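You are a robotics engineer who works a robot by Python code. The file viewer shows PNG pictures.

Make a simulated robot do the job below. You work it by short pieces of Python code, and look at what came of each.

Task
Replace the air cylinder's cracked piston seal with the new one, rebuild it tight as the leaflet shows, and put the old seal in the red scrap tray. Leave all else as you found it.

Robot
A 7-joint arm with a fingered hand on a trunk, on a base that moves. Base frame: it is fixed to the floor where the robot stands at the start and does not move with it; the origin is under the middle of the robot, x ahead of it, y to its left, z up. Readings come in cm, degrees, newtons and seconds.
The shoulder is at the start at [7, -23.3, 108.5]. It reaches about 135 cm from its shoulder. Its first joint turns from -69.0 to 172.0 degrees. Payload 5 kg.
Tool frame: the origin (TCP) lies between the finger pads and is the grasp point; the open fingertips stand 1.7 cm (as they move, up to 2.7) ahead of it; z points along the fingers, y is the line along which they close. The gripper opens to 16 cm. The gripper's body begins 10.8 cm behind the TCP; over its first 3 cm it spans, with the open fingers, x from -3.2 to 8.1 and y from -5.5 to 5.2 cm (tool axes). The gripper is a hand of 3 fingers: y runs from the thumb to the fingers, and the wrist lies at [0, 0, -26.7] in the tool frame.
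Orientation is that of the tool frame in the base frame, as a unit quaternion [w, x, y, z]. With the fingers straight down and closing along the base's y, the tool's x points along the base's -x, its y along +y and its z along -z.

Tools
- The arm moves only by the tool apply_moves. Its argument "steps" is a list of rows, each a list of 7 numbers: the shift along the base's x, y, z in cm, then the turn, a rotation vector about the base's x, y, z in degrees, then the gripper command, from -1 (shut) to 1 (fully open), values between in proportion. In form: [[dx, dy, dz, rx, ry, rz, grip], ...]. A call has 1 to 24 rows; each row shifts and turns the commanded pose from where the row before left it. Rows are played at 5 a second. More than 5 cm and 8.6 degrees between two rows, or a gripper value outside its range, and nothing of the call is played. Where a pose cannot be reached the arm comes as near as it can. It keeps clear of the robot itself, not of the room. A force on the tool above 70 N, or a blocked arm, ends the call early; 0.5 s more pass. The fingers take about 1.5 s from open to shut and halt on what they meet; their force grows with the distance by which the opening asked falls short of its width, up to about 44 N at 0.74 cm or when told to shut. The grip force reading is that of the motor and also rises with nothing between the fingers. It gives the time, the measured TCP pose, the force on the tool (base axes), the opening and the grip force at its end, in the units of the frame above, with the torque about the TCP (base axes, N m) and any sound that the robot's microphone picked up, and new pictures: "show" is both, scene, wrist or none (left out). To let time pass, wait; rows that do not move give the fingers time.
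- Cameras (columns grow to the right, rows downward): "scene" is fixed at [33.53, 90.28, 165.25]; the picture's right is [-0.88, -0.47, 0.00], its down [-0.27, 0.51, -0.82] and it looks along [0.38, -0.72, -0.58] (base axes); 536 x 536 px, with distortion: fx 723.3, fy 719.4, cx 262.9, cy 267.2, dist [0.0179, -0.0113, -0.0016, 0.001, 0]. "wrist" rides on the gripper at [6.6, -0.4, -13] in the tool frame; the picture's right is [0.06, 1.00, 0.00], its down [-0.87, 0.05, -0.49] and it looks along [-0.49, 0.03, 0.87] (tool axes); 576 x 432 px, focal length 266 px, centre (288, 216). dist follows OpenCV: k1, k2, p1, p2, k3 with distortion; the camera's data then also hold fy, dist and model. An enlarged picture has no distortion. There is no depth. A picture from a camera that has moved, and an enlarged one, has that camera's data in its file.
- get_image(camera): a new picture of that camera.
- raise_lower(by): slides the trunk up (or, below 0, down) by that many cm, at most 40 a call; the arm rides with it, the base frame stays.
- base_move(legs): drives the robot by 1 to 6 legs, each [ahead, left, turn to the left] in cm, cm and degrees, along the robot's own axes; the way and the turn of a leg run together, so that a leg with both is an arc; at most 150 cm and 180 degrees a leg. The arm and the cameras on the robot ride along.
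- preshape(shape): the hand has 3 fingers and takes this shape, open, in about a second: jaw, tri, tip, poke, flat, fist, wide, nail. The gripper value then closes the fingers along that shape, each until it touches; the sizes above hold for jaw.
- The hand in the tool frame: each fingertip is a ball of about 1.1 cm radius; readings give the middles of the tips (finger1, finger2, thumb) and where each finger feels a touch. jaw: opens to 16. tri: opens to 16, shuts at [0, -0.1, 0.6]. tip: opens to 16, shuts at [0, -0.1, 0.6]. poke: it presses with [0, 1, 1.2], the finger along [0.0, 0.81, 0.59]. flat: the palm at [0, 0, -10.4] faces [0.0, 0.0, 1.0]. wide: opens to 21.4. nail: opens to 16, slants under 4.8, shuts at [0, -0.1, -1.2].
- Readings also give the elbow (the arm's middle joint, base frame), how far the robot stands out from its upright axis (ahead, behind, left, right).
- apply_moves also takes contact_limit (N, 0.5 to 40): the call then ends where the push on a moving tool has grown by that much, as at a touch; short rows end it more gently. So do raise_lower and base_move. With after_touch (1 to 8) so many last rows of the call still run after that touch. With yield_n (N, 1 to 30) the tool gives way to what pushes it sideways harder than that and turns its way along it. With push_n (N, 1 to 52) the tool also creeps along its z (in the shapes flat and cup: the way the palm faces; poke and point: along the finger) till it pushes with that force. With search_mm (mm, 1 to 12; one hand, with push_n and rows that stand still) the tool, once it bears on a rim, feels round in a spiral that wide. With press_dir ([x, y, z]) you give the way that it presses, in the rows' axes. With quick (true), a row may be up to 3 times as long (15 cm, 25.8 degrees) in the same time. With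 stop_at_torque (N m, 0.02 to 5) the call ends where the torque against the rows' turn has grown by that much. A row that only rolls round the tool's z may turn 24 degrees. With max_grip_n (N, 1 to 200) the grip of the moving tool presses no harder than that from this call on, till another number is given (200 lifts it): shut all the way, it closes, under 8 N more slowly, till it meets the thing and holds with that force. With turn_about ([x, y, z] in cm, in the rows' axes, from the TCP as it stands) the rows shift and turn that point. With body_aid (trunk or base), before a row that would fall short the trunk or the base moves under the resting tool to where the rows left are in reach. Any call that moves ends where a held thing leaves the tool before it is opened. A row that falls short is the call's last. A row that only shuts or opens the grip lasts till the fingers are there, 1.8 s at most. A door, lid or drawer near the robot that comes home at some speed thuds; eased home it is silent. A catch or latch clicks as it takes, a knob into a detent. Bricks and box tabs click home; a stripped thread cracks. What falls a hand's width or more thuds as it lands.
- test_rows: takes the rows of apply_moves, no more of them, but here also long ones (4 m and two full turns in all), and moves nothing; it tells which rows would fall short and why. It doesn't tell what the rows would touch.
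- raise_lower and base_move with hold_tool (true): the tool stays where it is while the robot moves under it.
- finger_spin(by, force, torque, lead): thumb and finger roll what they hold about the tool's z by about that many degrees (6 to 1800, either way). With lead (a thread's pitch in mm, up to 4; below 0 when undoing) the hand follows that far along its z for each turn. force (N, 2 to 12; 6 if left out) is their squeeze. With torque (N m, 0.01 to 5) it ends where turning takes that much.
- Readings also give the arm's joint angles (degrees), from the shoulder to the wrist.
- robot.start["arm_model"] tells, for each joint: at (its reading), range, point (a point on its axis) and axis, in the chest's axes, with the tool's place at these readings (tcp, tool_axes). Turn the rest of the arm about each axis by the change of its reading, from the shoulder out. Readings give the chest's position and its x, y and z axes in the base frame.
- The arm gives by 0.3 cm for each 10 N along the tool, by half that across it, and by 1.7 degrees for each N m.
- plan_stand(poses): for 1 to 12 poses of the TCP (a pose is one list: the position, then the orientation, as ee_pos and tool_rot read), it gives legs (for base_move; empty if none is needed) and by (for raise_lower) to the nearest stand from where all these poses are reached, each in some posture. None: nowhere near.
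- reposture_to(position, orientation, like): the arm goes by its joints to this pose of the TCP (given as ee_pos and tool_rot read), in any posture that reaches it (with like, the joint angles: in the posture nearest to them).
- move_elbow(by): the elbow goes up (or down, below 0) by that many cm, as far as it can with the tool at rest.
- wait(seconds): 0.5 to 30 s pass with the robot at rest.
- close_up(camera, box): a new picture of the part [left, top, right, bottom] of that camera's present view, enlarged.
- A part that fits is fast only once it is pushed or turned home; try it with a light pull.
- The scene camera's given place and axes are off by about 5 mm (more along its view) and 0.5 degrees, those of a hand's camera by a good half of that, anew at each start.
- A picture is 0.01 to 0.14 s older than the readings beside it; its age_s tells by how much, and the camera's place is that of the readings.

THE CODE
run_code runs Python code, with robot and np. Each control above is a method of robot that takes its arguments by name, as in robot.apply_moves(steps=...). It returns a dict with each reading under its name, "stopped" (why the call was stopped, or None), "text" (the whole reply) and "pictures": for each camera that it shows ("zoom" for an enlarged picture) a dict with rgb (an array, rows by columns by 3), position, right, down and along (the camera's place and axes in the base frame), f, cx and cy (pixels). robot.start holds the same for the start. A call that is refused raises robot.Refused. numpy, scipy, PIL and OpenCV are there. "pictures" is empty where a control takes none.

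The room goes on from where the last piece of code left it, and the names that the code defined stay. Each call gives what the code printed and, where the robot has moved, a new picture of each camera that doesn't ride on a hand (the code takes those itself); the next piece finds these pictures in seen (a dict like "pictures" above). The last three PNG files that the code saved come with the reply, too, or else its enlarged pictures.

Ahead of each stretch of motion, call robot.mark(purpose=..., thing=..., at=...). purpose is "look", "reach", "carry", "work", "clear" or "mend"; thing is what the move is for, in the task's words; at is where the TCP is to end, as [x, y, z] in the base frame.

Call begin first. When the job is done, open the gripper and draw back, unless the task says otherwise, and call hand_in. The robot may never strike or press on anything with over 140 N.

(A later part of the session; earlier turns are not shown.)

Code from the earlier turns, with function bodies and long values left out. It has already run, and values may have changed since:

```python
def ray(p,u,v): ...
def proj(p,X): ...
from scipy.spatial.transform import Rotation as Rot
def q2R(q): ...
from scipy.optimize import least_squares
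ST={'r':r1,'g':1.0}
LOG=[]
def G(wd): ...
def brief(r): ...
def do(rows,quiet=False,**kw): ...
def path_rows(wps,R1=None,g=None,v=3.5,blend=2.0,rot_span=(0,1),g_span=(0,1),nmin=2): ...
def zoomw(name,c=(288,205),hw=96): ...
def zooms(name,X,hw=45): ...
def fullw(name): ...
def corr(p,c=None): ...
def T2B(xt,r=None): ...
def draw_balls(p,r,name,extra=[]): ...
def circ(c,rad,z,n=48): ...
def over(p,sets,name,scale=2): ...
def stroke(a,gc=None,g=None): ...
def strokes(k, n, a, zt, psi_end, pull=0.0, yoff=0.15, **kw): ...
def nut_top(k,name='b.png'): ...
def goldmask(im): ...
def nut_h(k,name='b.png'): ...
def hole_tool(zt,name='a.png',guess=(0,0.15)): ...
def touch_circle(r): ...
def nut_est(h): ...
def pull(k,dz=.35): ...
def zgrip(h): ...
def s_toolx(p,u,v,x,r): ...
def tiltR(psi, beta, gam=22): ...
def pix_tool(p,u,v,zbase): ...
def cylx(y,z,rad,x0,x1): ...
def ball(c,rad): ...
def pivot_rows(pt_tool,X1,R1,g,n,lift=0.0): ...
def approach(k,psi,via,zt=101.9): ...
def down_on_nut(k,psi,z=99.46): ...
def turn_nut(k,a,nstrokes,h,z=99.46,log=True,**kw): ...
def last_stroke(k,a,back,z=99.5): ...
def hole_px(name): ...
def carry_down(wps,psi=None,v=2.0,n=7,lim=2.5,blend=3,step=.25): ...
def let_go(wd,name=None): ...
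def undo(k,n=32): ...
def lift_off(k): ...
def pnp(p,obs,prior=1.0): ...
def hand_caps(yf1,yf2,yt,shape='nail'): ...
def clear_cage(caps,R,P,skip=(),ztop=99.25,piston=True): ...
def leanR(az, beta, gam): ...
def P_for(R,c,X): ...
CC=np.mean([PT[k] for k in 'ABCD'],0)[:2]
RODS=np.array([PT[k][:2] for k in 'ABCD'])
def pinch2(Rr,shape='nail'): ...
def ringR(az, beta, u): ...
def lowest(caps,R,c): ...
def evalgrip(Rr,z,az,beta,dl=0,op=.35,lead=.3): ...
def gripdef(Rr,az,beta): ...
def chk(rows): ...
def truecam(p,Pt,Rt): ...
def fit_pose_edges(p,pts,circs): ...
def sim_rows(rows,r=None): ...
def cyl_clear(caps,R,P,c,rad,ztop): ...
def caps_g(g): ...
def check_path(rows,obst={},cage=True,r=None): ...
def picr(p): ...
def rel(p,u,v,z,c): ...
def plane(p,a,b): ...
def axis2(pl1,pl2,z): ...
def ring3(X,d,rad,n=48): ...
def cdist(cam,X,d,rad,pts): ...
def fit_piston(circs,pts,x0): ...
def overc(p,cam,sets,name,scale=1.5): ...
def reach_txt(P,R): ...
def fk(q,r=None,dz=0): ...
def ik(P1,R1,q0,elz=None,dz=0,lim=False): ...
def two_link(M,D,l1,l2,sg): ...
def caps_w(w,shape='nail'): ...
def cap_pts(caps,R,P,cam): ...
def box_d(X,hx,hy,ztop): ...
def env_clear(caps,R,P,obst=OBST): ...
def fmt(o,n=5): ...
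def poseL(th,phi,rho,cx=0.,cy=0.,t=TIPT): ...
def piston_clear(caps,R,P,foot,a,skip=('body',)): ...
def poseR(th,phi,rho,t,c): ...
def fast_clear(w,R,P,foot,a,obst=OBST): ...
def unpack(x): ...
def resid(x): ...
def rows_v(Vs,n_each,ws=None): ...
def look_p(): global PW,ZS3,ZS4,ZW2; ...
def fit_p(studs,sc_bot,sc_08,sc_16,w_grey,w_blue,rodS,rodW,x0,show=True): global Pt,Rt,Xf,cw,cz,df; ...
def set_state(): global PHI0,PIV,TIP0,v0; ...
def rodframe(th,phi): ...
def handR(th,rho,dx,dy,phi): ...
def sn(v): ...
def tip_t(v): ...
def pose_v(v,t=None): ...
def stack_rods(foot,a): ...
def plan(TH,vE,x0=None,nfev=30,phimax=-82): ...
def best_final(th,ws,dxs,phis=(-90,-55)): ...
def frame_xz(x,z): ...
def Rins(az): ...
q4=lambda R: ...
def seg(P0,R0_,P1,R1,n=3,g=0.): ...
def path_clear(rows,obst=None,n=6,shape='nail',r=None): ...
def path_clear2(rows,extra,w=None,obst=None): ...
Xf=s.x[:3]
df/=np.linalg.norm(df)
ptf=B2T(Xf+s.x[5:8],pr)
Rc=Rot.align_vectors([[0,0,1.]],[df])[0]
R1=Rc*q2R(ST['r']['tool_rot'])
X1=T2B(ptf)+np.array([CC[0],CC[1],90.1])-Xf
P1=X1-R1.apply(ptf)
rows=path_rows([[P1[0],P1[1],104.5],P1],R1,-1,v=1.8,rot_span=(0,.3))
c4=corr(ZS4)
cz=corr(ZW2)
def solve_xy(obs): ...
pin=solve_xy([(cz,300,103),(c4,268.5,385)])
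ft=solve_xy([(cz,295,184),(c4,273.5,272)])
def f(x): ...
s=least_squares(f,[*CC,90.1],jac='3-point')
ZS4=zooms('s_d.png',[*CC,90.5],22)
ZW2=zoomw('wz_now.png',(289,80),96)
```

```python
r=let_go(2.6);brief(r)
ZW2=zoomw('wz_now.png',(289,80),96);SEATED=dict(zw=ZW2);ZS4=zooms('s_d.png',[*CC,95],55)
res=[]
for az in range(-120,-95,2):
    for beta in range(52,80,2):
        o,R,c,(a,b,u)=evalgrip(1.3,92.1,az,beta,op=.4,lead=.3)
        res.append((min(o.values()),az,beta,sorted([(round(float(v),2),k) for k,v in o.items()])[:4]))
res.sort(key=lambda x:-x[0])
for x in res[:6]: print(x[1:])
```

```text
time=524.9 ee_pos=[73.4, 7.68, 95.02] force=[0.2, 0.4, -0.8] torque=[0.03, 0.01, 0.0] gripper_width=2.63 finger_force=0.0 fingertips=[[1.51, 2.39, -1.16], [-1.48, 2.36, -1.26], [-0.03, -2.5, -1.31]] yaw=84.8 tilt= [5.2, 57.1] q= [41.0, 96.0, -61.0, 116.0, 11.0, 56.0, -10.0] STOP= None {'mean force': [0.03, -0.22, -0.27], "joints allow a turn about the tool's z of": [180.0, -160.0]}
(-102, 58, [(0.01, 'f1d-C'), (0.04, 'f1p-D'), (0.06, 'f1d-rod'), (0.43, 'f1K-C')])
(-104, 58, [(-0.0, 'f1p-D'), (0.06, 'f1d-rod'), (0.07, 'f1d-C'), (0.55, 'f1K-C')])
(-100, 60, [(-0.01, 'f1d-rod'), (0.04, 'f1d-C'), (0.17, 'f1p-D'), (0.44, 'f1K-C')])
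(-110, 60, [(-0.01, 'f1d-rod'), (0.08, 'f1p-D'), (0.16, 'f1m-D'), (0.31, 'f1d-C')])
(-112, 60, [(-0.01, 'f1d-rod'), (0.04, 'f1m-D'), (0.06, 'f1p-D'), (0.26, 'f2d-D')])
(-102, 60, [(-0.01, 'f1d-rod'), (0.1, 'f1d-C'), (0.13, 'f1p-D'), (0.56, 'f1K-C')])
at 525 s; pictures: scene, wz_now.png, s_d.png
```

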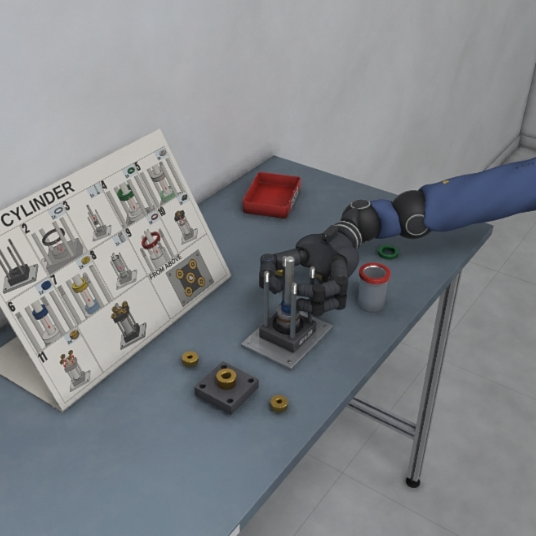

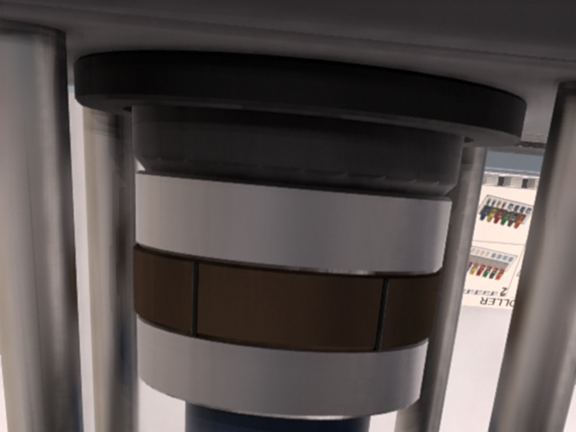

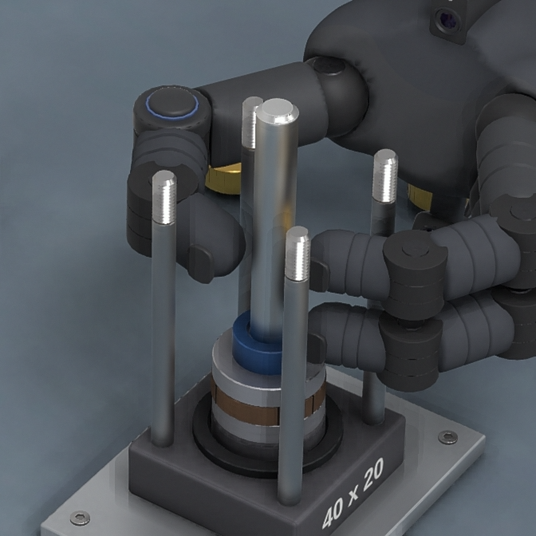

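```python
def caps3(y1,y2,yt):
    a=caps_w(2*(y1-1.06));b=caps_w(2*(y2-1.06));c=caps_w(2*(yt-1.2))
    return [x for x in a if x[3][:2]=='f1']+[x for x in b if x[3][:2]=='f2']+[x for x in c if x[3][0]!='f']
def gripM(Rr,az,beta,dl=0.,sink=.12):
    """mirrored 2-point pinch: thumb + finger1, camera below"""
    L=2*Rr+.97+1.1-2*sink;ab=np.sqrt(L*L-1.5**2-.15**2);a=ab/2+.07;b=ab/2-.07
    T=np.array([0,-a,-1.32]);F=np.array([1.5,b,-1.17]);u=(F-T)/np.linalg.norm(F-T);c=T+u*(Rr+1.1-sink)
    zt=np.array([0,0,1.])-u*u[2];zt/=np.linalg.norm(zt);Bt=np.stack([u,zt,np.cross(u,zt)],1)
    A=np.radians(az);back=np.array([np.cos(A),np.sin(A),0]);ub=-np.array([-np.sin(A),np.cos(A),0])
    zb=-np.sin(np.radians(beta))*back+np.array([0,0,-np.cos(np.radians(beta))]);Bb=np.stack([ub,zb,np.cross(ub,zb)],1)
    R=Rot.from_matrix(Bb@Bt.T)
    ax=np.cross([0,0,1.],ub);R=Rot.from_rotvec(ax*dl,degrees=True)*R   # dl>0: finger end lower
    return dict(R=R,c=c,a=a,b=b,w=a+b-2.26,Rr=Rr,az=az,beta=beta,dl=dl)
def evalM(g,z,op=.4,lead=.2,zs=(0,3,6)):
    out={}
    for dz in zs:
        P=P_for(g['R'],g['c'],[*CC,z+dz])
        for cp,closed in((caps3(g['b'],g['b']-lead,g['a']),1),(caps3(g['b']+op,g['b']+op,g['a']+op),0)):
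            o=env_clear(cp,g['R'],P);o={k:v for k,v in o.items() if k in'ABCD' or k in('tube','table','block')}
            d,n=cyl_clear([x for x in cp if x[3][:2]=='f2' or x[3] in('body','box')],g['R'],P,CC,.7,101.4);o['rod']=(d,n)
            for k,v in o.items():
                if v[0]<out.get(k,(9,))[0]: out[k]=v
    return out
for nm,Rr,z,dls in(('blue',1.3,92.1,(0,3)),('yellow',1.5,92.7,(0,)),('grey',1.925,90.9,(0,))):
    res=[]
    for az in range(-96,-74,3):
        for beta in range(54,76,3):
            for dl in dls:
                o=evalM(gripM(Rr,az,beta,dl),z,zs=(0,4));res.append((min(v[0] for v in o.values()),az,beta,dl,fmt(o,5)))
    res.sort(key=lambda x:-x[0]);print(nm)
    for x in res[:4]: print('  ',x[1:])
```

```text
blue
   (-81, 57, 3, 'A:f1d=0.17 rod:f2d=0.21 B:f2d=0.24 C:td=0.39 D:td=1.71')
   (-84, 57, 3, 'B:f2d=0.17 rod:f2d=0.21 A:f2p=0.21 C:td=0.52 D:td=1.57')
   (-90, 60, 3, 'rod:f2d=0.12 B:f2d=0.15 A:f2p=0.42 C:tn=0.78 D:td=1.25')
   (-87, 60, 3, 'rod:f2d=0.12 B:f2d=0.23 A:f2p=0.39 C:td=0.65 D:td=1.42')
yellow
   (-84, 60, 0, 'rod:f2d=0.22 B:f2d=0.27 A:f1d=0.33 C:td=0.47 D:td=1.65')
   (-87, 60, 0, 'B:f2d=0.19 rod:f2d=0.22 A:f2p=0.33 C:tn=0.61 D:td=1.50')
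   (-81, 57, 0, 'A:f2p=0.18 B:f2d=0.24 rod:f2d=0.32 C:td=0.33 D:td=1.80')
   (-81, 60, 0, 'A:f1d=0.15 rod:f2d=0.22 C:td=0.32 B:f2d=0.37 D:td=1.80')
grey
   (-90, 69, 0, 'rod:f2d=0.41 B:f2n=0.46 C:tn=0.56 A:f1d=0.74 D:td=1.50')
   (-87, 69, 0, 'rod:f2d=0.41 C:tn=0.43 B:f2n=0.49 A:f1d=0.55 D:td=1.66')
   (-87, 66, 0, 'B:f2n=0.36 C:tn=0.43 rod:f2d=0.48 A:f1d=0.57 D:td=1.66')
   (-93, 69, 0, 'B:f2d=0.35 rod:f2d=0.41 C:tn=0.71 A:f1d=0.92 D:td=1.34')
at 525 s; pictures: none, as the robot has not moved
```

```python
GBm=gripM(1.3,-85,58,3);GYm=gripM(1.5,-85,60,0);GGm=gripM(1.925,-89,69,0)
print({k:(np.round(v,2) if k!='R' else v.as_matrix().round(2)) for k,v in GBm.items()},fmt(evalM(GBm,92.1),6))
def path_clear3(rows,rings=dict(rod=(.7,101.4),blue=(1.3,92.2),grey=(1.93,91.2))):
    worst={}
    for P,R,g in sim_rows(rows):
        cp=caps_w((g+1)*8);o=env_clear(cp,R,P)
        for k,(rr,zt) in rings.items(): o[k]=cyl_clear(cp,R,P,CC,rr,zt)
        for k,x in o.items():
            if x[0]<worst.get(k,(9,))[0]: worst[k]=x
    return worst
pr=picr(ZW2);print(np.round(pr['ee_pos'],2),ST['r']['ee_pos'])
rows=pivot_rows(GBm['c'],[*CC,92.6],GBm['R'],G(GBm['w']+.8),7);print(np.round(rows,2));print(fmt(path_clear3(rows),7),chk(rows))
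```

```text
{'R': array([[-0.25, -0.96, -0.08],
       [-0.53,  0.07,  0.84],
       [-0.81,  0.25, -0.53]]), 'c': array([ 0.77, -0.01, -1.24]), 'a': np.float64(2.15), 'b': np.float64(2.01), 'w': np.float64(1.91), 'Rr': np.float64(1.3), 'az': np.int64(-85), 'beta': np.int64(58), 'dl': np.int64(3)} rod:f2d=0.18 B:f2d=0.19 A:f2p=0.27 C:td=0.56 D:td=1.52 block:tK=2.86
[73.26  7.53 94.96] [73.4, 7.68, 95.02]
[[ 0.01  0.01 -0.24 -3.1   1.78  0.49 -0.66]
 [ 0.02  0.01 -0.34 -4.47  2.56  0.71 -0.66]
 [ 0.01  0.   -0.41 -5.29  3.03  0.84 -0.66]
 [ 0.   -0.01 -0.44 -5.56  3.19  0.88 -0.66]
 [-0.   -0.02 -0.42 -5.29  3.03  0.84 -0.66]
 [-0.01 -0.03 -0.36 -4.47  2.56  0.71 -0.66]
 [-0.01 -0.03 -0.25 -3.1   1.78  0.49 -0.66]]
B:f2d=0.19 blue:td=0.30 grey:f1n=0.39 A:f2p=0.48 C:td=0.56 rod:f2d=0.62 tube:body=1.19 True
at 525 s; pictures: scene
```

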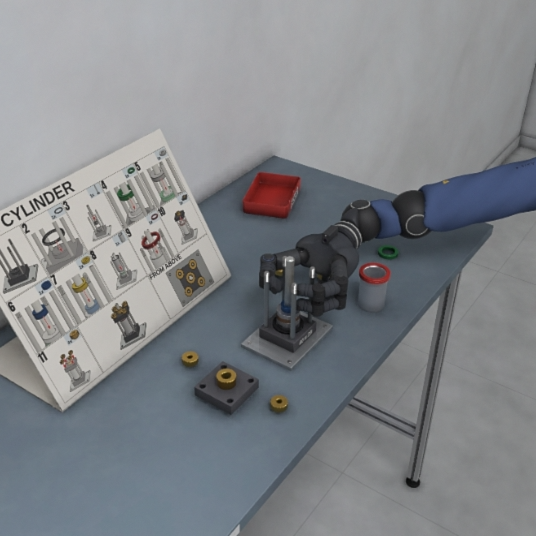

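```python
robot.mark(purpose='reach',thing='blue ring',at=[float(x) for x in P_for(GBm['R'],GBm['c'],[*CC,92.1])])
rows=pivot_rows(GBm['c'],[CC[0]+.04,CC[1]+.1,92.7],GBm['R'],G(GBm['w']+.8),7)
r=do(rows,contact_limit=4)
ZW2=zoomw('wz_now.png',(288,200),96);ZS4=zooms('s_d.png',[*CC,92.5],30)
```

```text
time=526.8 ee_pos=[73.37, 7.48, 92.64] force=[-1.1, -2.4, 0.1] torque=[0.07, -0.01, 0.04] gripper_width=2.66 finger_force=0.0 fingertips=[[1.51, 2.39, -1.16], [-1.55, 2.39, -1.19], [-0.03, -2.5, -1.31]] yaw=85.8 tilt= [-4.3, 48.4] q= [50.0, 84.0, -38.0, 113.0, -63.0, 48.0, -26.0] STOP= None {'touch': [None, [-2.09, 2.87, -0.32], None], "joints allow a turn about the tool's z of": [200.0, -140.0]}
at 527 s; pictures: scene, wz_now.png, s_d.png
```

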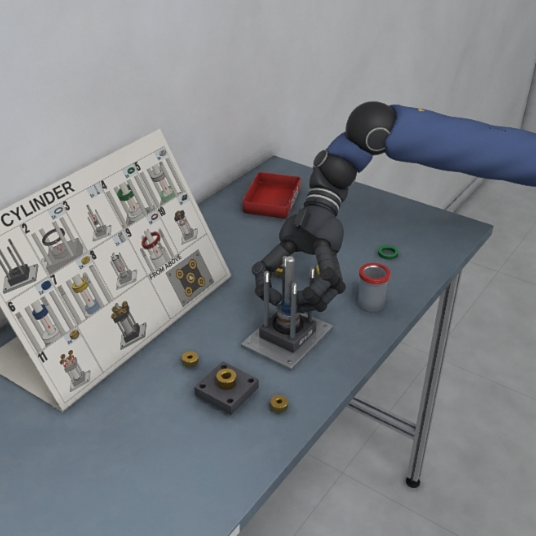

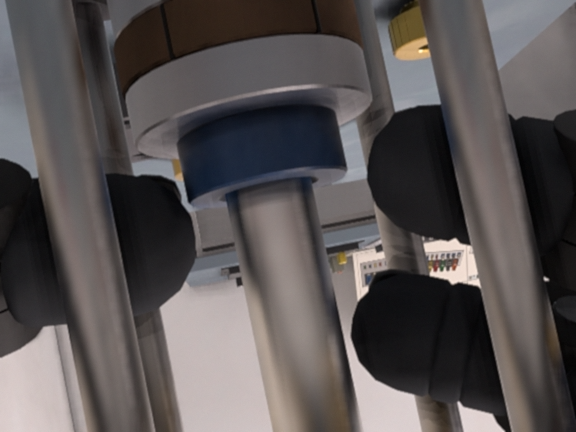

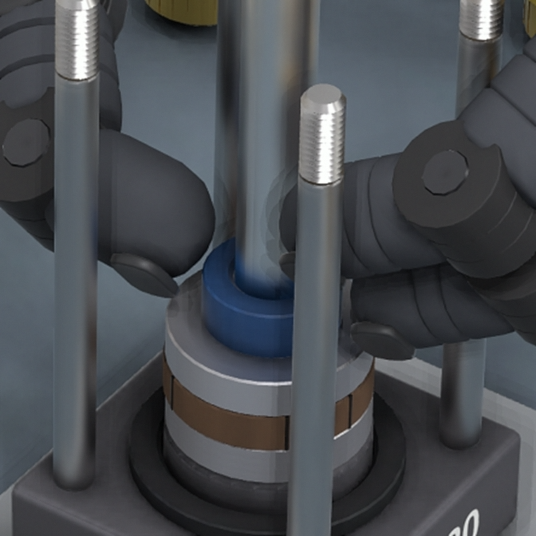

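```python
r=ST['r'];pr=picr(ZW2)
for rr in(r,pr):
    X=T2B(r['touch'][1],rr);print(np.round(rr['ee_pos'],2),'touch',X.round(2),'rel B',(X[:2]-RODS[1]).round(2),np.linalg.norm(X[:2]-RODS[1]).round(2),'pinch',T2B(GBm['c'],rr).round(2))
def side_fix(p,u,v,X,c):
    """side view: offset from tool point c to the known point X, using its known depth along y"""
    o,d=ray(corr(p),u,v);Y=o+d*(X[1]-o[1])/d[1];return Y-T2B(c,picr(p)),Y
print(side_fix(ZW2,269.5,188,[*CC,92.2],GBm['c']))
over(ZW2,[circ(CC,1.3,92.2),circ(CC,1.925,91.2),circ(CC,1.925,90.4)]+[np.concatenate([circ(RODS[i],.4,z,12) for z in(90,91,92,93,94,95)]) for i in(0,3)],'o1.png',1.5)
draw_balls(ZS4,ST['r'],'o2.png',[circ(CC,1.3,92.2)])
```

```text
[73.37  7.48 92.64] touch [71.14  8.52 95.22] rel B [ 0.03 -0.58] 0.58 pinch [73.28  6.02 92.67]
[73.25  7.57 92.71] touch [71.02  8.61 95.28] rel B [-0.09 -0.49] 0.5 pinch [73.16  6.11 92.74]
(array([ 0.16759779,  0.05106833, -0.35651162]), array([73.32855722,  6.15672507, 92.38031089]))
at 527 s; pictures: o1.png, o2.png
```

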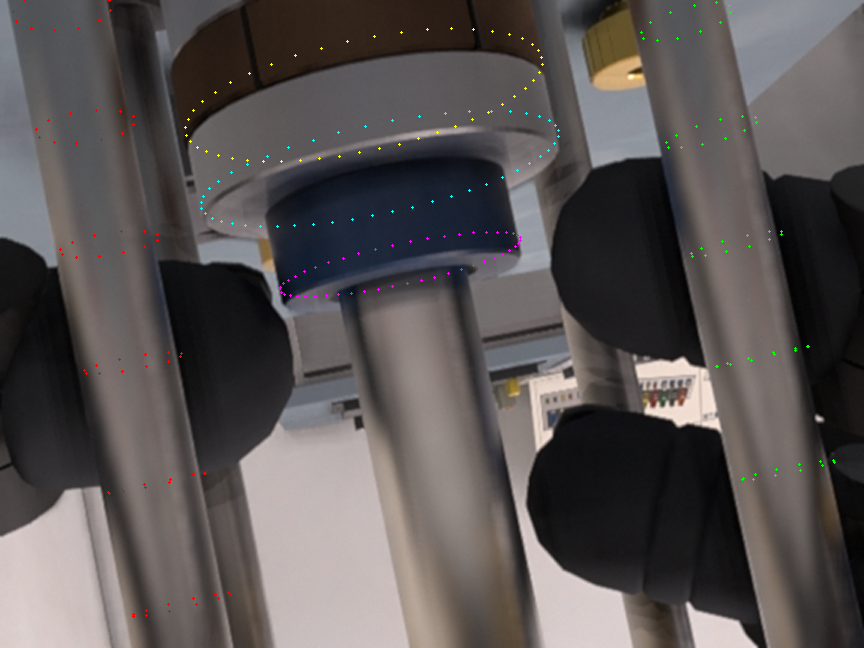

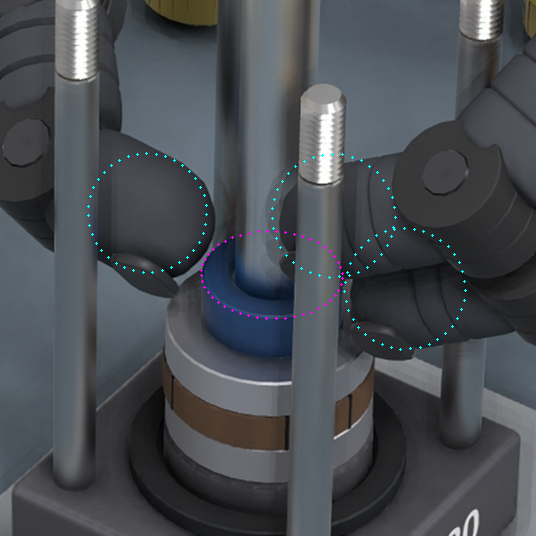

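```python
g=ST['g']
r=do([[.1,-.1,-.15,0,0,0,g],[.05,-.02,-.2,0,0,0,g],[0,0,-.17,0,0,0,g]],contact_limit=4)
ZW2=zoomw('wz_now.png',(288,200),96);ZS4=zooms('s_d.png',[*CC,92.5],30)
```

```text
time=528.2 ee_pos=[73.6, 7.62, 92.29] force=[0.6, 1.1, 4.0] torque=[-0.03, -0.02, 0.0] gripper_width=2.68 finger_force=0.1 fingertips=[[1.51, 2.39, -1.16], [-1.43, 2.4, -1.08], [-0.03, -2.5, -1.31]] yaw=86.0 tilt= [-4.4, 48.3] q= [50.0, 84.0, -39.0, 113.0, -64.0, 48.0, -26.0] STOP= stopped in row 3: the force on the tool changed by as much as was asked; the commanded pose now lies on the row's line, as far along as the tool got {'touch': [None, None, [0.6, -1.85, -0.19]], "joints allow a turn about the tool's z of": [200.0, -140.0], 'stopped in row 3': "the force on the tool changed by as much as was asked; the commanded pose now lies on the row's line, as far along as the tool got"}
at 528 s; pictures: scene, wz_now.png, s_d.png
```

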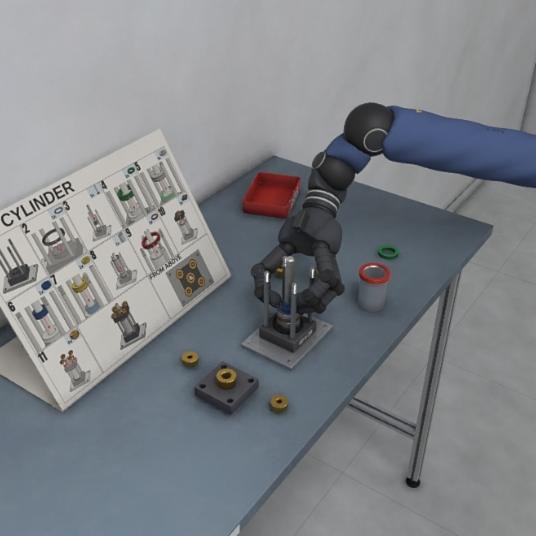

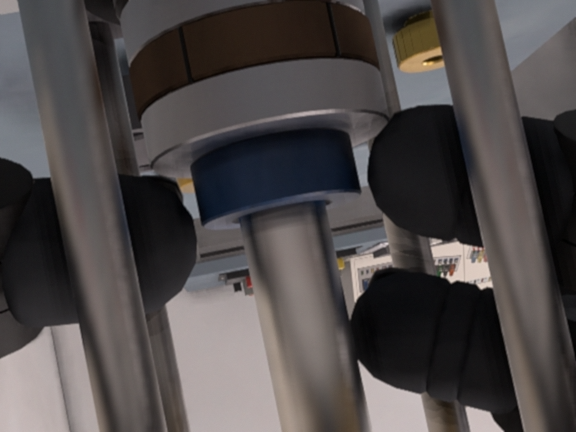

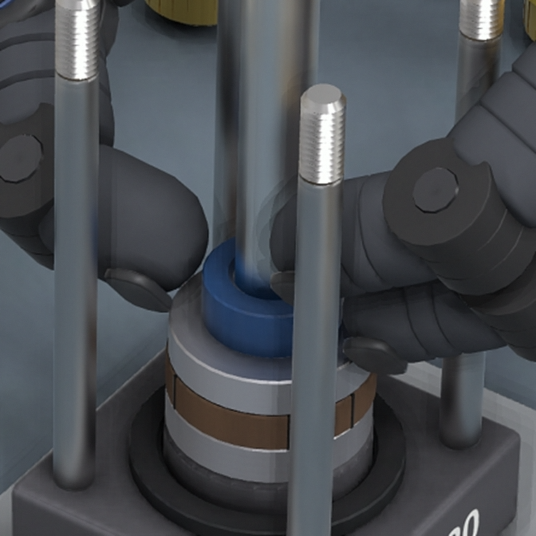

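```python
gb=G(1.6)
r=do([[-.04,-.03,.03,0,0,0,gb],[0,0,0,0,0,0,gb],[0,0,0,0,0,0,gb]],max_grip_n=4)
for t in r.get('touch') or []:
    if t: print((T2B(t)-[*CC,0]).round(2))
ZW2=zoomw('wz_now.png',(288,200),96);ZS4=zooms('s_d.png',[*CC,95],55)
```

```text
time=529.0 ee_pos=[73.58, 7.59, 92.34] force=[0.0, 0.8, 1.0] torque=[-0.02, -0.02, 0.02] gripper_width=2.22 finger_force=3.2 fingertips=[[1.53, 2.18, -1.22], [-1.46, 1.98, -1.21], [-0.03, -2.22, -1.32]] yaw=86.0 tilt= [-4.5, 48.3] q= [50.0, 84.0, -38.0, 113.0, -64.0, 48.0, -26.0] STOP= None {'mean force': [0.49, 0.83, 1.2], 'touch': [[1.71, 1.51, -0.26], None, [0.5, -1.47, -0.76]], "joints allow a turn about the tool's z of": [200.0, -140.0]}
[-1.62  0.4  91.47]
[ 1.6   0.43 91.97]
at 529 s; pictures: scene, wz_now.png, s_d.png
```

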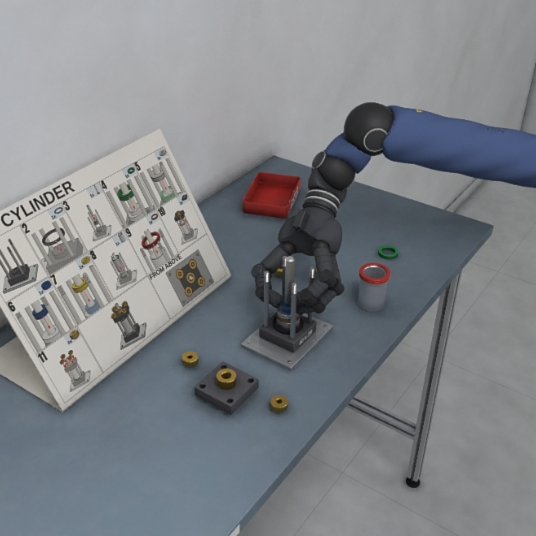

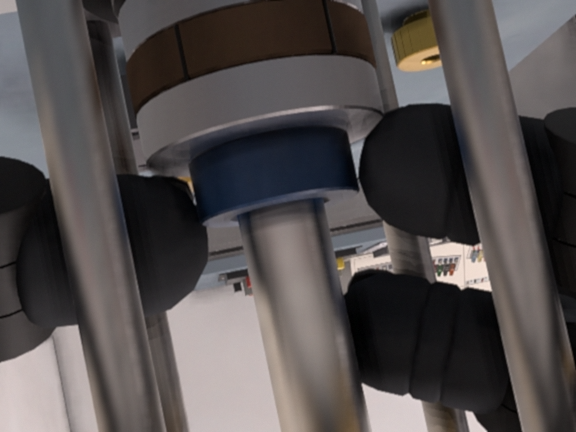

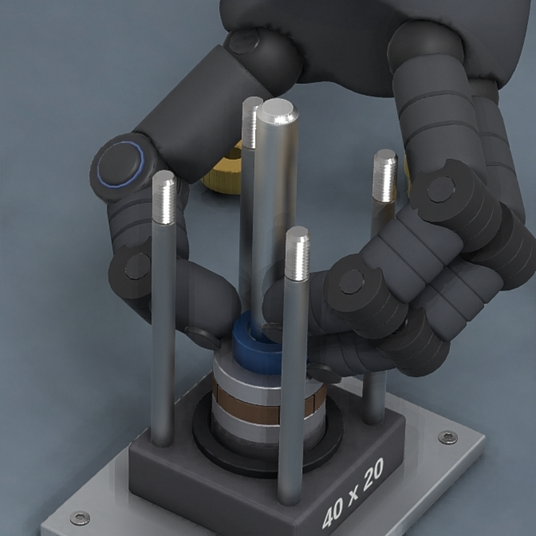

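```python
Rn=q2R(ST['r']['tool_rot']);uu=np.array([np.cos(np.radians(5)),np.sin(np.radians(5)),0])
R1=Rot.from_rotvec(uu*2.5,degrees=True)*Rn;print(np.degrees(np.arccos(-R1.apply([0,0,1])[2])),np.degrees(np.arccos(-Rn.apply([0,0,1])[2])))
rows=pivot_rows(GBm['c'],T2B(GBm['c'])+[0,0,.05],R1,gb,2)+[[0,0,0,0,0,0,gb]]*2
r=do(rows)
for t in r.get('touch') or []:
    if t: print((T2B(t)-[*CC,0]).round(2))
ZW2=zoomw('wz_now.png',(288,200),96);ZS4=zooms('s_d.png',[*CC,92.5],24)
```

```text
60.32072802268294 57.82075706349964
time=530.0 ee_pos=[73.46, 7.58, 92.39] force=[-0.4, 0.4, 0.0] torque=[0.05, 0.03, -0.01] gripper_width=2.07 finger_force=3.0 fingertips=[[1.53, 2.18, -1.22], [-1.51, 1.86, -1.2], [0.02, -2.28, -1.31]] yaw=86.7 tilt= [-4.7, 49.6] q= [48.0, 85.0, -39.0, 112.0, -60.0, 50.0, -25.0] STOP= None {'mean force': [0.34, -0.11, -0.17], 'touch': [[1.77, 1.45, -0.29], None, [0.4, -1.18, -1.27]], "joints allow a turn about the tool's z of": [200.0, -140.0]}
[-1.7   0.37 91.44]
[1.260e+00 6.000e-02 9.238e+01]
at 530 s; pictures: scene, wz_now.png, s_d.png
```

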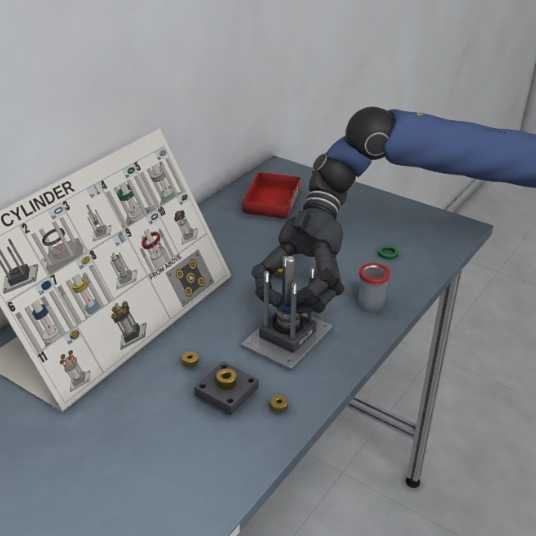

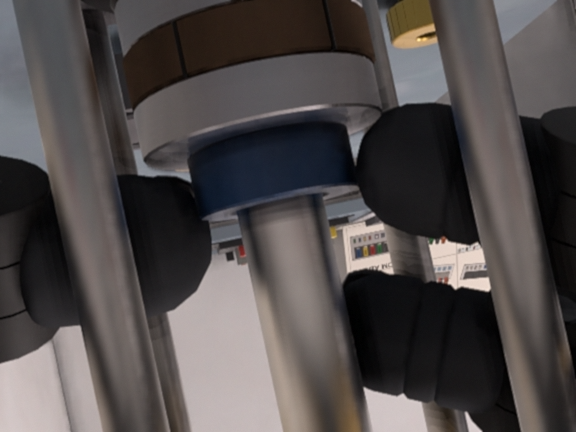

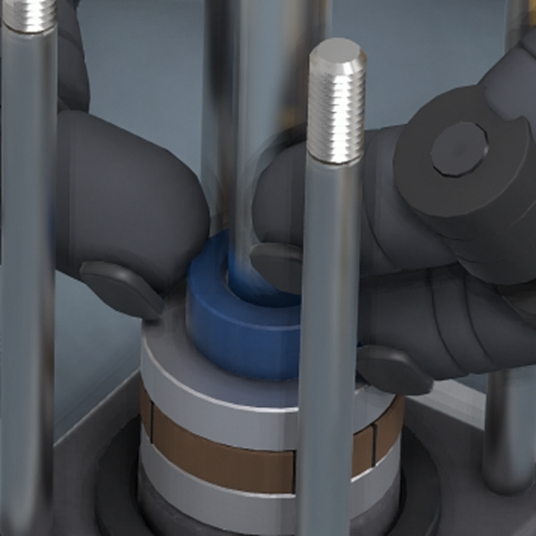

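```python
Rn=q2R(ST['r']['tool_rot']);ax=np.cross([0,0,1.],uu)   # +y
R1=Rot.from_rotvec(ax*2.0,degrees=True)*Rn;Tt=np.array([.35,-1.2,-1.3])
print((R1.apply([1.75,1.45,-.3]-Tt)-Rn.apply([1.75,1.45,-.3]-Tt)).round(2))
rows=pivot_rows(Tt,T2B(Tt)+[0,0,.02],R1,gb,2)+[[0,0,0,0,0,0,gb]]*2
r=do(rows)
for t in r.get('touch') or []:
    if t: print((T2B(t)-[*CC,0]).round(2))
ZW2=zoomw('wz_now.png',(288,200),96);ZS4=zooms('s_d.png',[*CC,92.5],24)
```

```text
[-0.03 -0.    0.1 ]
time=530.9 ee_pos=[73.44, 7.6, 92.42] force=[0.7, 0.0, -1.2] torque=[0.01, -0.01, 0.01] gripper_width=2.09 finger_force=3.2 fingertips=[[1.46, 2.15, -1.23], [-1.51, 1.86, -1.2], [0.02, -2.28, -1.31]] yaw=86.6 tilt= [-5.7, 49.6] q= [49.0, 84.0, -39.0, 112.0, -62.0, 51.0, -25.0] STOP= None {'mean force': [-0.19, 0.2, -0.63], 'touch': [[1.41, 1.28, -0.91], None, [0.33, -1.2, -1.17]], "joints allow a turn about the tool's z of": [200.0, -140.0]}
[-1.430e+00  3.000e-02  9.208e+01]
[ 1.27  0.2  92.37]
at 531 s; pictures: scene, wz_now.png, s_d.png
```

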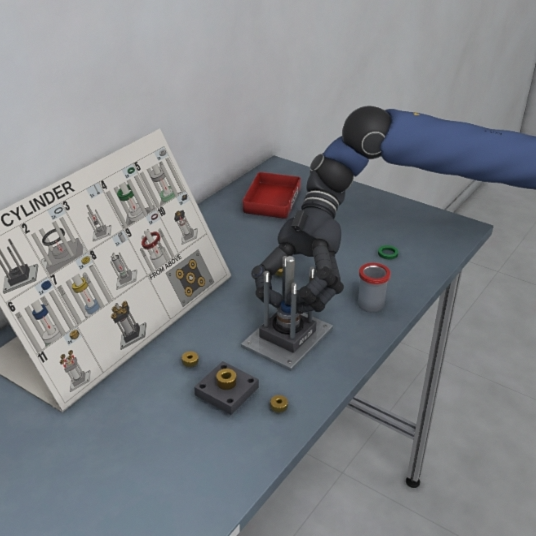

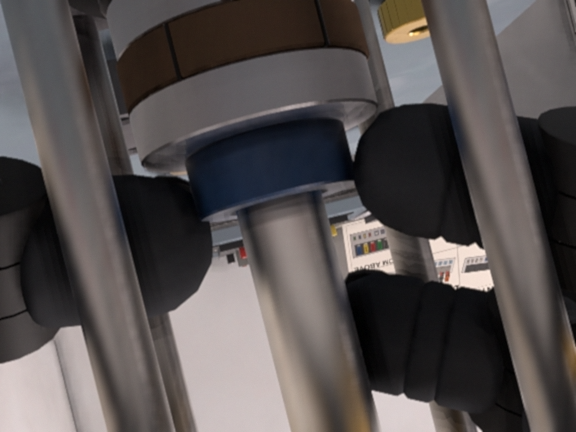

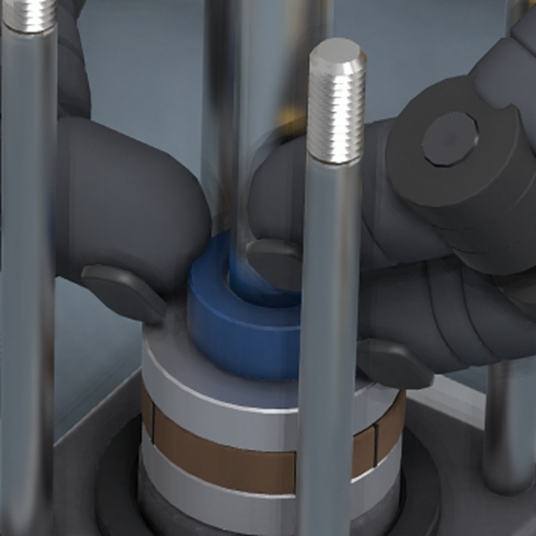

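```python
robot.mark(purpose='carry',thing='blue ring',at=[75.0,-11.0,88.3])
r=do([[0,0,.12,0,0,0,gb],[0,0,.15,0,0,0,gb],[0,0,.13,0,0,0,gb]])
for t in r.get('touch') or []:
    if t: print((T2B(t)-[*CC,0]).round(2))
ZW2=zoomw('wz_now.png',(288,180),96);ZS4=zooms('s_d.png',[*CC,91.5],24)
```

```text
time=532.0 ee_pos=[73.44, 7.69, 92.9] force=[0.5, 0.5, -0.1] torque=[0.0, -0.05, 0.02] gripper_width=1.87 finger_force=3.1 fingertips=[[1.56, 2.02, -1.31], [-1.51, 1.86, -1.2], [-0.03, -2.06, -1.33]] yaw=86.5 tilt= [-5.6, 49.6] q= [49.0, 84.0, -38.0, 112.0, -63.0, 51.0, -24.0] STOP= None {'touch': [[1.6, 1.07, -0.93], [-1.32, 1.22, -1.88], [0.71, -1.39, -0.91]], "joints allow a turn about the tool's z of": [200.0, -140.0]}
[-1.280e+00 -1.000e-02  9.236e+01]
[-0.51  0.64 95.26]
[ 1.32  0.31 92.36]
at 532 s; pictures: scene, wz_now.png, s_d.png
```

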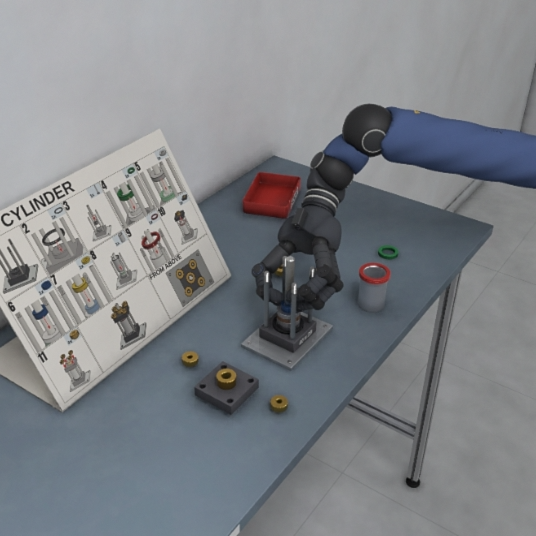

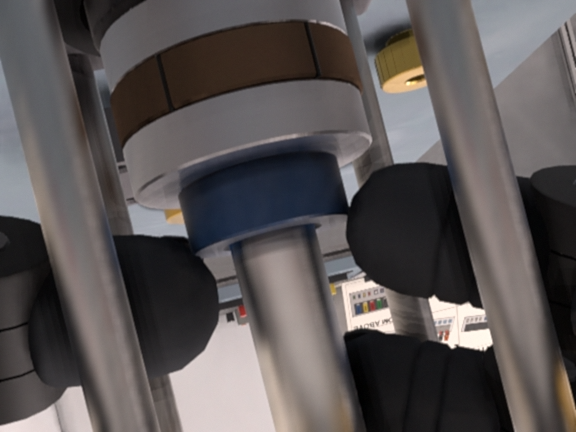

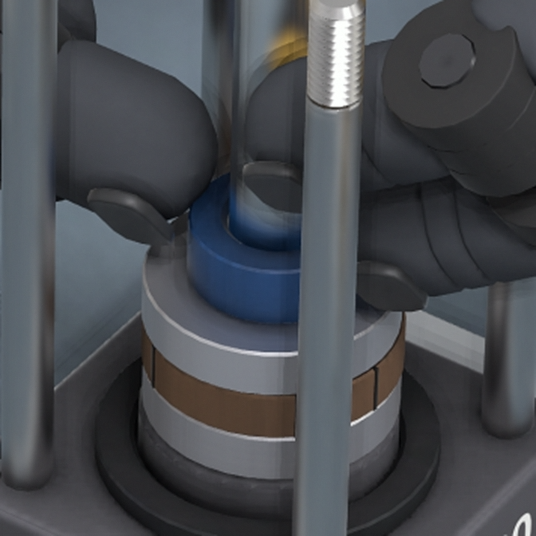

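```python
keys=set()
for r in LOG: keys|=set(r.keys())
print([k for k in keys if not k.startswith('stopped')])
for r in LOG:
    if any('sound' in k or 'heard' in k for k in r): print(r['time'],{k:r[k] for k in r if 'sound' in k or 'heard' in k})
for r in LOG:
    if 405<r['time']<456: print(r['time'],r['ee_pos'],r['gripper_width'],r['finger_force'],r['force'],r.get('mean force'),r.get('touch'),(r['stopped'] or '')[:40])
```

```text
['trunk travel left (down, up)', 'robot x, y, heading', 'chest position', 'chest axes', 'gripper_width', 'touch', 'elbow', 'fingertips', 'torque', 'tool_rot', 'text', 'ee_pos', 'force', 'shape', 'stands out', "joints allow a turn about the tool's z of", 'heard', 'pictures', 'time', 'finger_force', 'joint angles', 'mean force']
90.5 {'heard': 'thud'}
405.4 [73.27, 6.21, 100.75] 5.91 11.4 [0.2, -0.7, -2.0] None [[1.57, 3.59, 0.74], [-1.42, 3.47, 0.56], [0.03, -3.47, 0.53]] 
406.5 [73.29, 6.25, 102.25] 5.96 8.0 [0.6, 0.2, -2.2] None [[1.49, 3.33, 0.66], [-1.52, 3.55, 0.59], [-0.01, -3.52, 0.54]] 
411.2 [75.63, 22.49, 88.55] 5.95 7.9 [-0.6, -0.7, -2.4] None [[1.54, 3.49, 0.61], [-1.46, 3.46, 0.56], [-0.05, -3.46, 0.47]] 
412.7 [75.76, 22.48, 87.81] 5.96 7.5 [-0.5, 0.2, -1.1] None [[1.51, 3.5, 0.58], [-1.53, 3.52, 0.57], [0.0, -3.48, 0.44]] stopped in row 5: the force on the tool 
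414.0 [75.75, 22.47, 87.86] 8.11 0.1 [0.4, 0.3, -0.9] [0.06, 0.15, -0.52] None 
415.3 [75.68, 22.59, 93.75] 8.15 0.1 [-0.7, -0.8, -0.1] None None 
421.3 [73.59, 7.15, 102.63] 7.01 0.1 [0.1, 0.9, -0.6] None None 
427.1 [73.47, 7.06, 91.82] 5.32 0.0 [0.4, 0.1, -0.6] None None 
428.4 [73.52, 7.06, 91.81] 4.15 5.6 [1.8, 0.3, 1.0] [0.76, 0.1, -0.19] [[1.47, 2.33, -1.23], [-1.44, 2.38, -0.99], [0.05, -2.32, -1.27]] 
429.8 [73.46, 7.08, 93.7] 3.95 6.5 [0.8, -0.2, -1.2] None [[1.45, 2.32, -1.22], [-1.55, 2.32, -1.04], [0.03, -2.26, -1.25]] 
432.2 [73.43, 7.35, 98.78] 3.9 5.6 [-0.8, 0.7, -1.0] None [[1.58, 2.18, -1.13], [-1.39, 2.21, -0.86], [0.02, -2.4, -1.28]] 
437.4 [64.66, -7.89, 89.68] 3.9 6.0 [-0.1, -0.5, -1.2] None [[1.5, 2.32, -1.23], [-1.44, 2.18, -1.02], [-0.05, -2.27, -1.04]] 
438.9 [64.69, -8.02, 88.87] 3.88 5.8 [0.2, 0.3, -0.6] None [[1.5, 2.23, -1.27], [-1.42, 2.27, -0.97], [-0.12, -2.29, -1.09]] stopped in row 5: the force on the tool 
440.4 [64.69, -8.02, 88.89] 7.03 0.1 [-0.2, -0.4, 0.0] [-0.07, -0.13, -0.57] None 
443.3 [73.67, 7.47, 102.28] 3.32 0.1 [-0.7, -0.4, -0.7] None None 
447.6 [73.46, 7.77, 92.63] 3.32 0.1 [-0.2, 0.4, -0.5] None None 
448.4 [73.87, 7.48, 92.49] 3.32 0.1 [0.3, -0.9, 1.2] None None 
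449.7 [73.87, 7.5, 92.48] 1.92 3.9 [-0.3, 0.0, 0.1] [0.33, 0.31, 0.12] [[1.29, 0.9, -1.83], [-1.31, 1.21, -1.29], [-0.27, -1.46, -1.17]] 
451.3 [73.74, 7.55, 95.72] 1.83 4.1 [0.0, 0.2, -1.7] None [[1.35, 0.92, -1.77], [-1.3, 1.25, -1.21], [-0.33, -1.32, -1.16]] 
452.8 [73.74, 7.44, 97.64] 1.84 2.5 [0.1, 0.3, -0.4] None [[1.25, 0.99, -1.9], [-1.3, 1.3, -1.34], [-0.24, -1.43, -1.19]] 
454.1 [73.77, 7.65, 100.1] 1.82 2.7 [-1.3, -0.6, 0.0] None [None, [-1.35, 1.25, -1.28], [-0.28, -1.4, -1.22]] 
455.4 [73.74, 7.45, 102.31] 1.81 3.7 [-0.4, 0.3, 0.3] None [None, [-1.3, 1.31, -1.33], [-0.2, -1.3, -1.26]]
at 532 s; pictures: none, as the robot has not moved
```

```python
GB2=gripM(1.3,-82.5,57,1.0);print(fmt(evalM(GB2,92.15,op=.25,lead=.25),5))
print(side_fix(ZW2,269.5,236,[*CC,92.2],GBm['c']))
robot.mark(purpose='mend',thing='blue ring',at=[73.45,7.55,92.4])
g=G(2.45)
rows=pivot_rows(GBm['c'],T2B(GBm['c'])+[0,-.03,-.4],GB2['R'],g,3)
r=do([[0,0,0,0,0,0,g]]+rows,max_grip_n=6,contact_limit=4)
ZW2=zoomw('wz_now.png',(288,200),96);ZS4=zooms('s_d.png',[*CC,92.5],24)
```

```text
A:f2p=-0.00 rod:f2d=0.14 B:f2d=0.27 C:td=0.47 D:td=1.64
(array([ 0.10347401,  0.10999182, -0.5516094 ]), array([73.43725758,  6.15672507, 92.28116507]))
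time=533.6 ee_pos=[73.34, 7.53, 92.46] force=[0.0, 0.7, 1.2] torque=[-0.01, -0.04, 0.01] gripper_width=2.39 finger_force=0.0 fingertips=[[1.52, 2.33, -1.2], [-1.45, 2.3, -1.15], [-0.01, -2.36, -1.28]] yaw=87.9 tilt= [-7.6, 47.4] q= [53.0, 81.0, -39.0, 110.0, -72.0, 49.0, -29.0] STOP= None {'touch': [None, None, [0.65, -2.03, -0.24]], "joints allow a turn about the tool's z of": [200.0, -140.0]}
at 534 s; pictures: scene, wz_now.png, s_d.png
```

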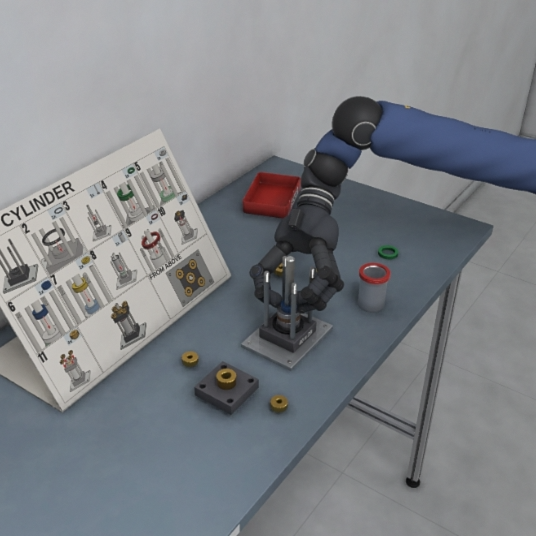

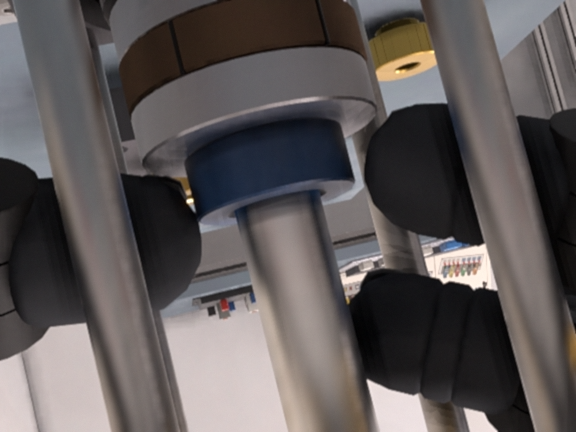

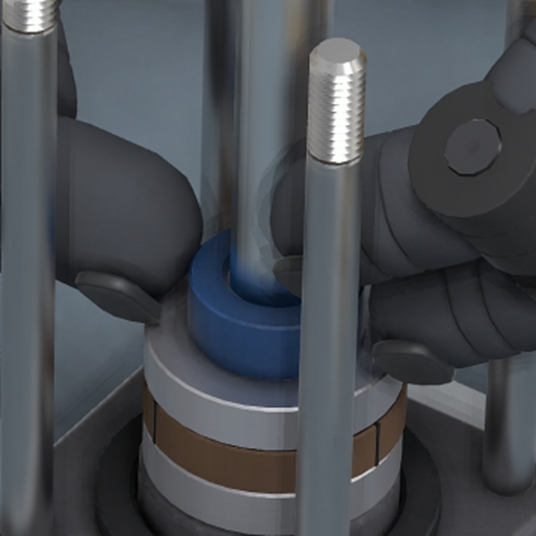

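```python
gb=G(1.5)
r=do([[0,0,0,0,0,0,gb]]*5,max_grip_n=6)
def touches(r):
    for n,t,c in zip(('f1','f2','th'),r.get('touch') or [],r['fingertips']):
        if t:
            d=q2R(r['tool_rot']).apply(np.array(t)-c);print(n,(T2B(t,r)-[*CC,0]).round(2),'from centre',d.round(2))
touches(r)
ZW2=zoomw('wz_now.png',(288,200),96);ZS4=zooms('s_d.png',[*CC,92.5],24)
```

```text
time=535.0 ee_pos=[73.35, 7.57, 92.46] force=[1.2, 0.9, -0.3] torque=[-0.02, -0.03, 0.01] gripper_width=2.03 finger_force=3.7 fingertips=[[1.5, 2.2, -1.2], [-1.57, 1.86, -1.26], [0.0, -2.25, -1.33]] yaw=88.0 tilt= [-7.7, 47.4] q= [53.0, 81.0, -39.0, 110.0, -72.0, 49.0, -29.0] STOP= None {'mean force': [1.36, 0.09, 0.45], 'touch': [[1.77, 1.45, -0.44], None, [0.43, -1.42, -1.04]], "joints allow a turn about the tool's z of": [200.0, -140.0]}
f1 [-1.77  0.1  91.72] from centre [ 0.55  0.45 -0.84]
th [ 1.4   0.26 92.28] from centre [-0.94  0.03 -0.26]
at 535 s; pictures: scene, wz_now.png, s_d.png
```

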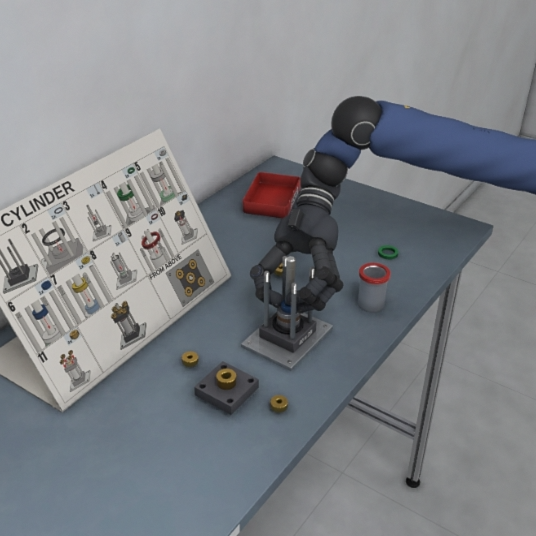

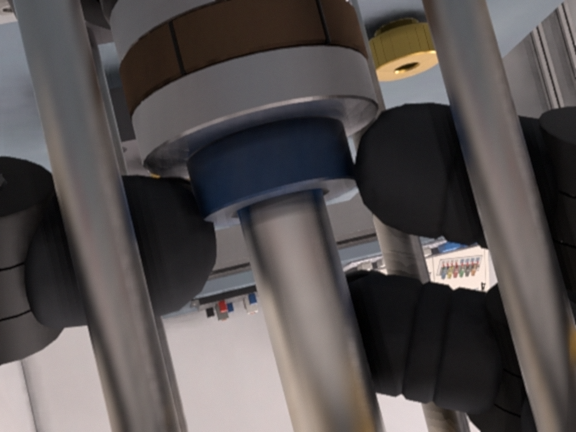

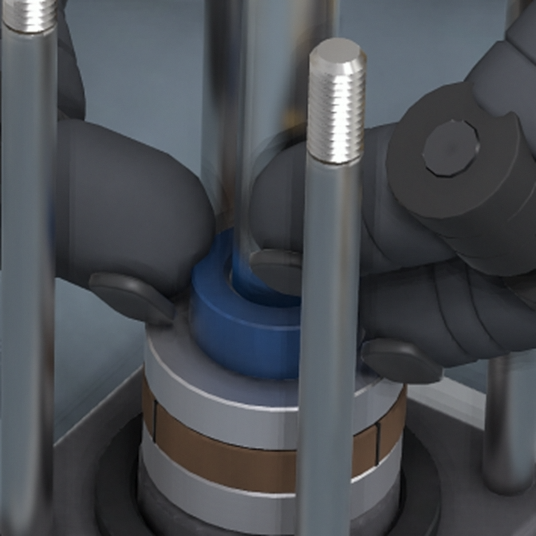

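```python
Rn=q2R(ST['r']['tool_rot'])
R1=Rot.from_rotvec(ax*1.5,degrees=True)*Rn
rows=pivot_rows(Tt,T2B(Tt)+[.06,.04,.04],R1,gb,2)+[[0,0,0,0,0,0,gb]]*5
r=do(rows);touches(r)
ZW2=zoomw('wz_now.png',(288,200),96);ZS4=zooms('s_d.png',[*CC,92.5],24)
```

```text
time=536.5 ee_pos=[73.5, 7.59, 92.42] force=[-0.2, -0.5, 0.4] torque=[0.07, -0.02, 0.0] gripper_width=2.03 finger_force=4.2 fingertips=[[1.5, 2.2, -1.2], [-1.48, 1.8, -1.21], [0.0, -2.25, -1.33]] yaw=88.0 tilt= [-8.3, 47.5] q= [54.0, 80.0, -39.0, 110.0, -74.0, 49.0, -29.0] STOP= None {'mean force': [-0.4, -0.74, -0.05], 'touch': [[1.74, 1.45, -0.64], [-2.06, 4.9, -6.32], [0.43, -1.17, -1.15]], "joints allow a turn about the tool's z of": [200.0, -140.0]}
f1 [-1.600e+00 -2.000e-02  9.185e+01] from centre [ 0.57  0.3  -0.72]
f2 [-3.03 -2.49 98.95] from centre [-2.05 -3.8   4.17]
th [ 1.33  0.2  92.35] from centre [-1.17 -0.06 -0.1 ]
at 537 s; pictures: scene, wz_now.png, s_d.png
```

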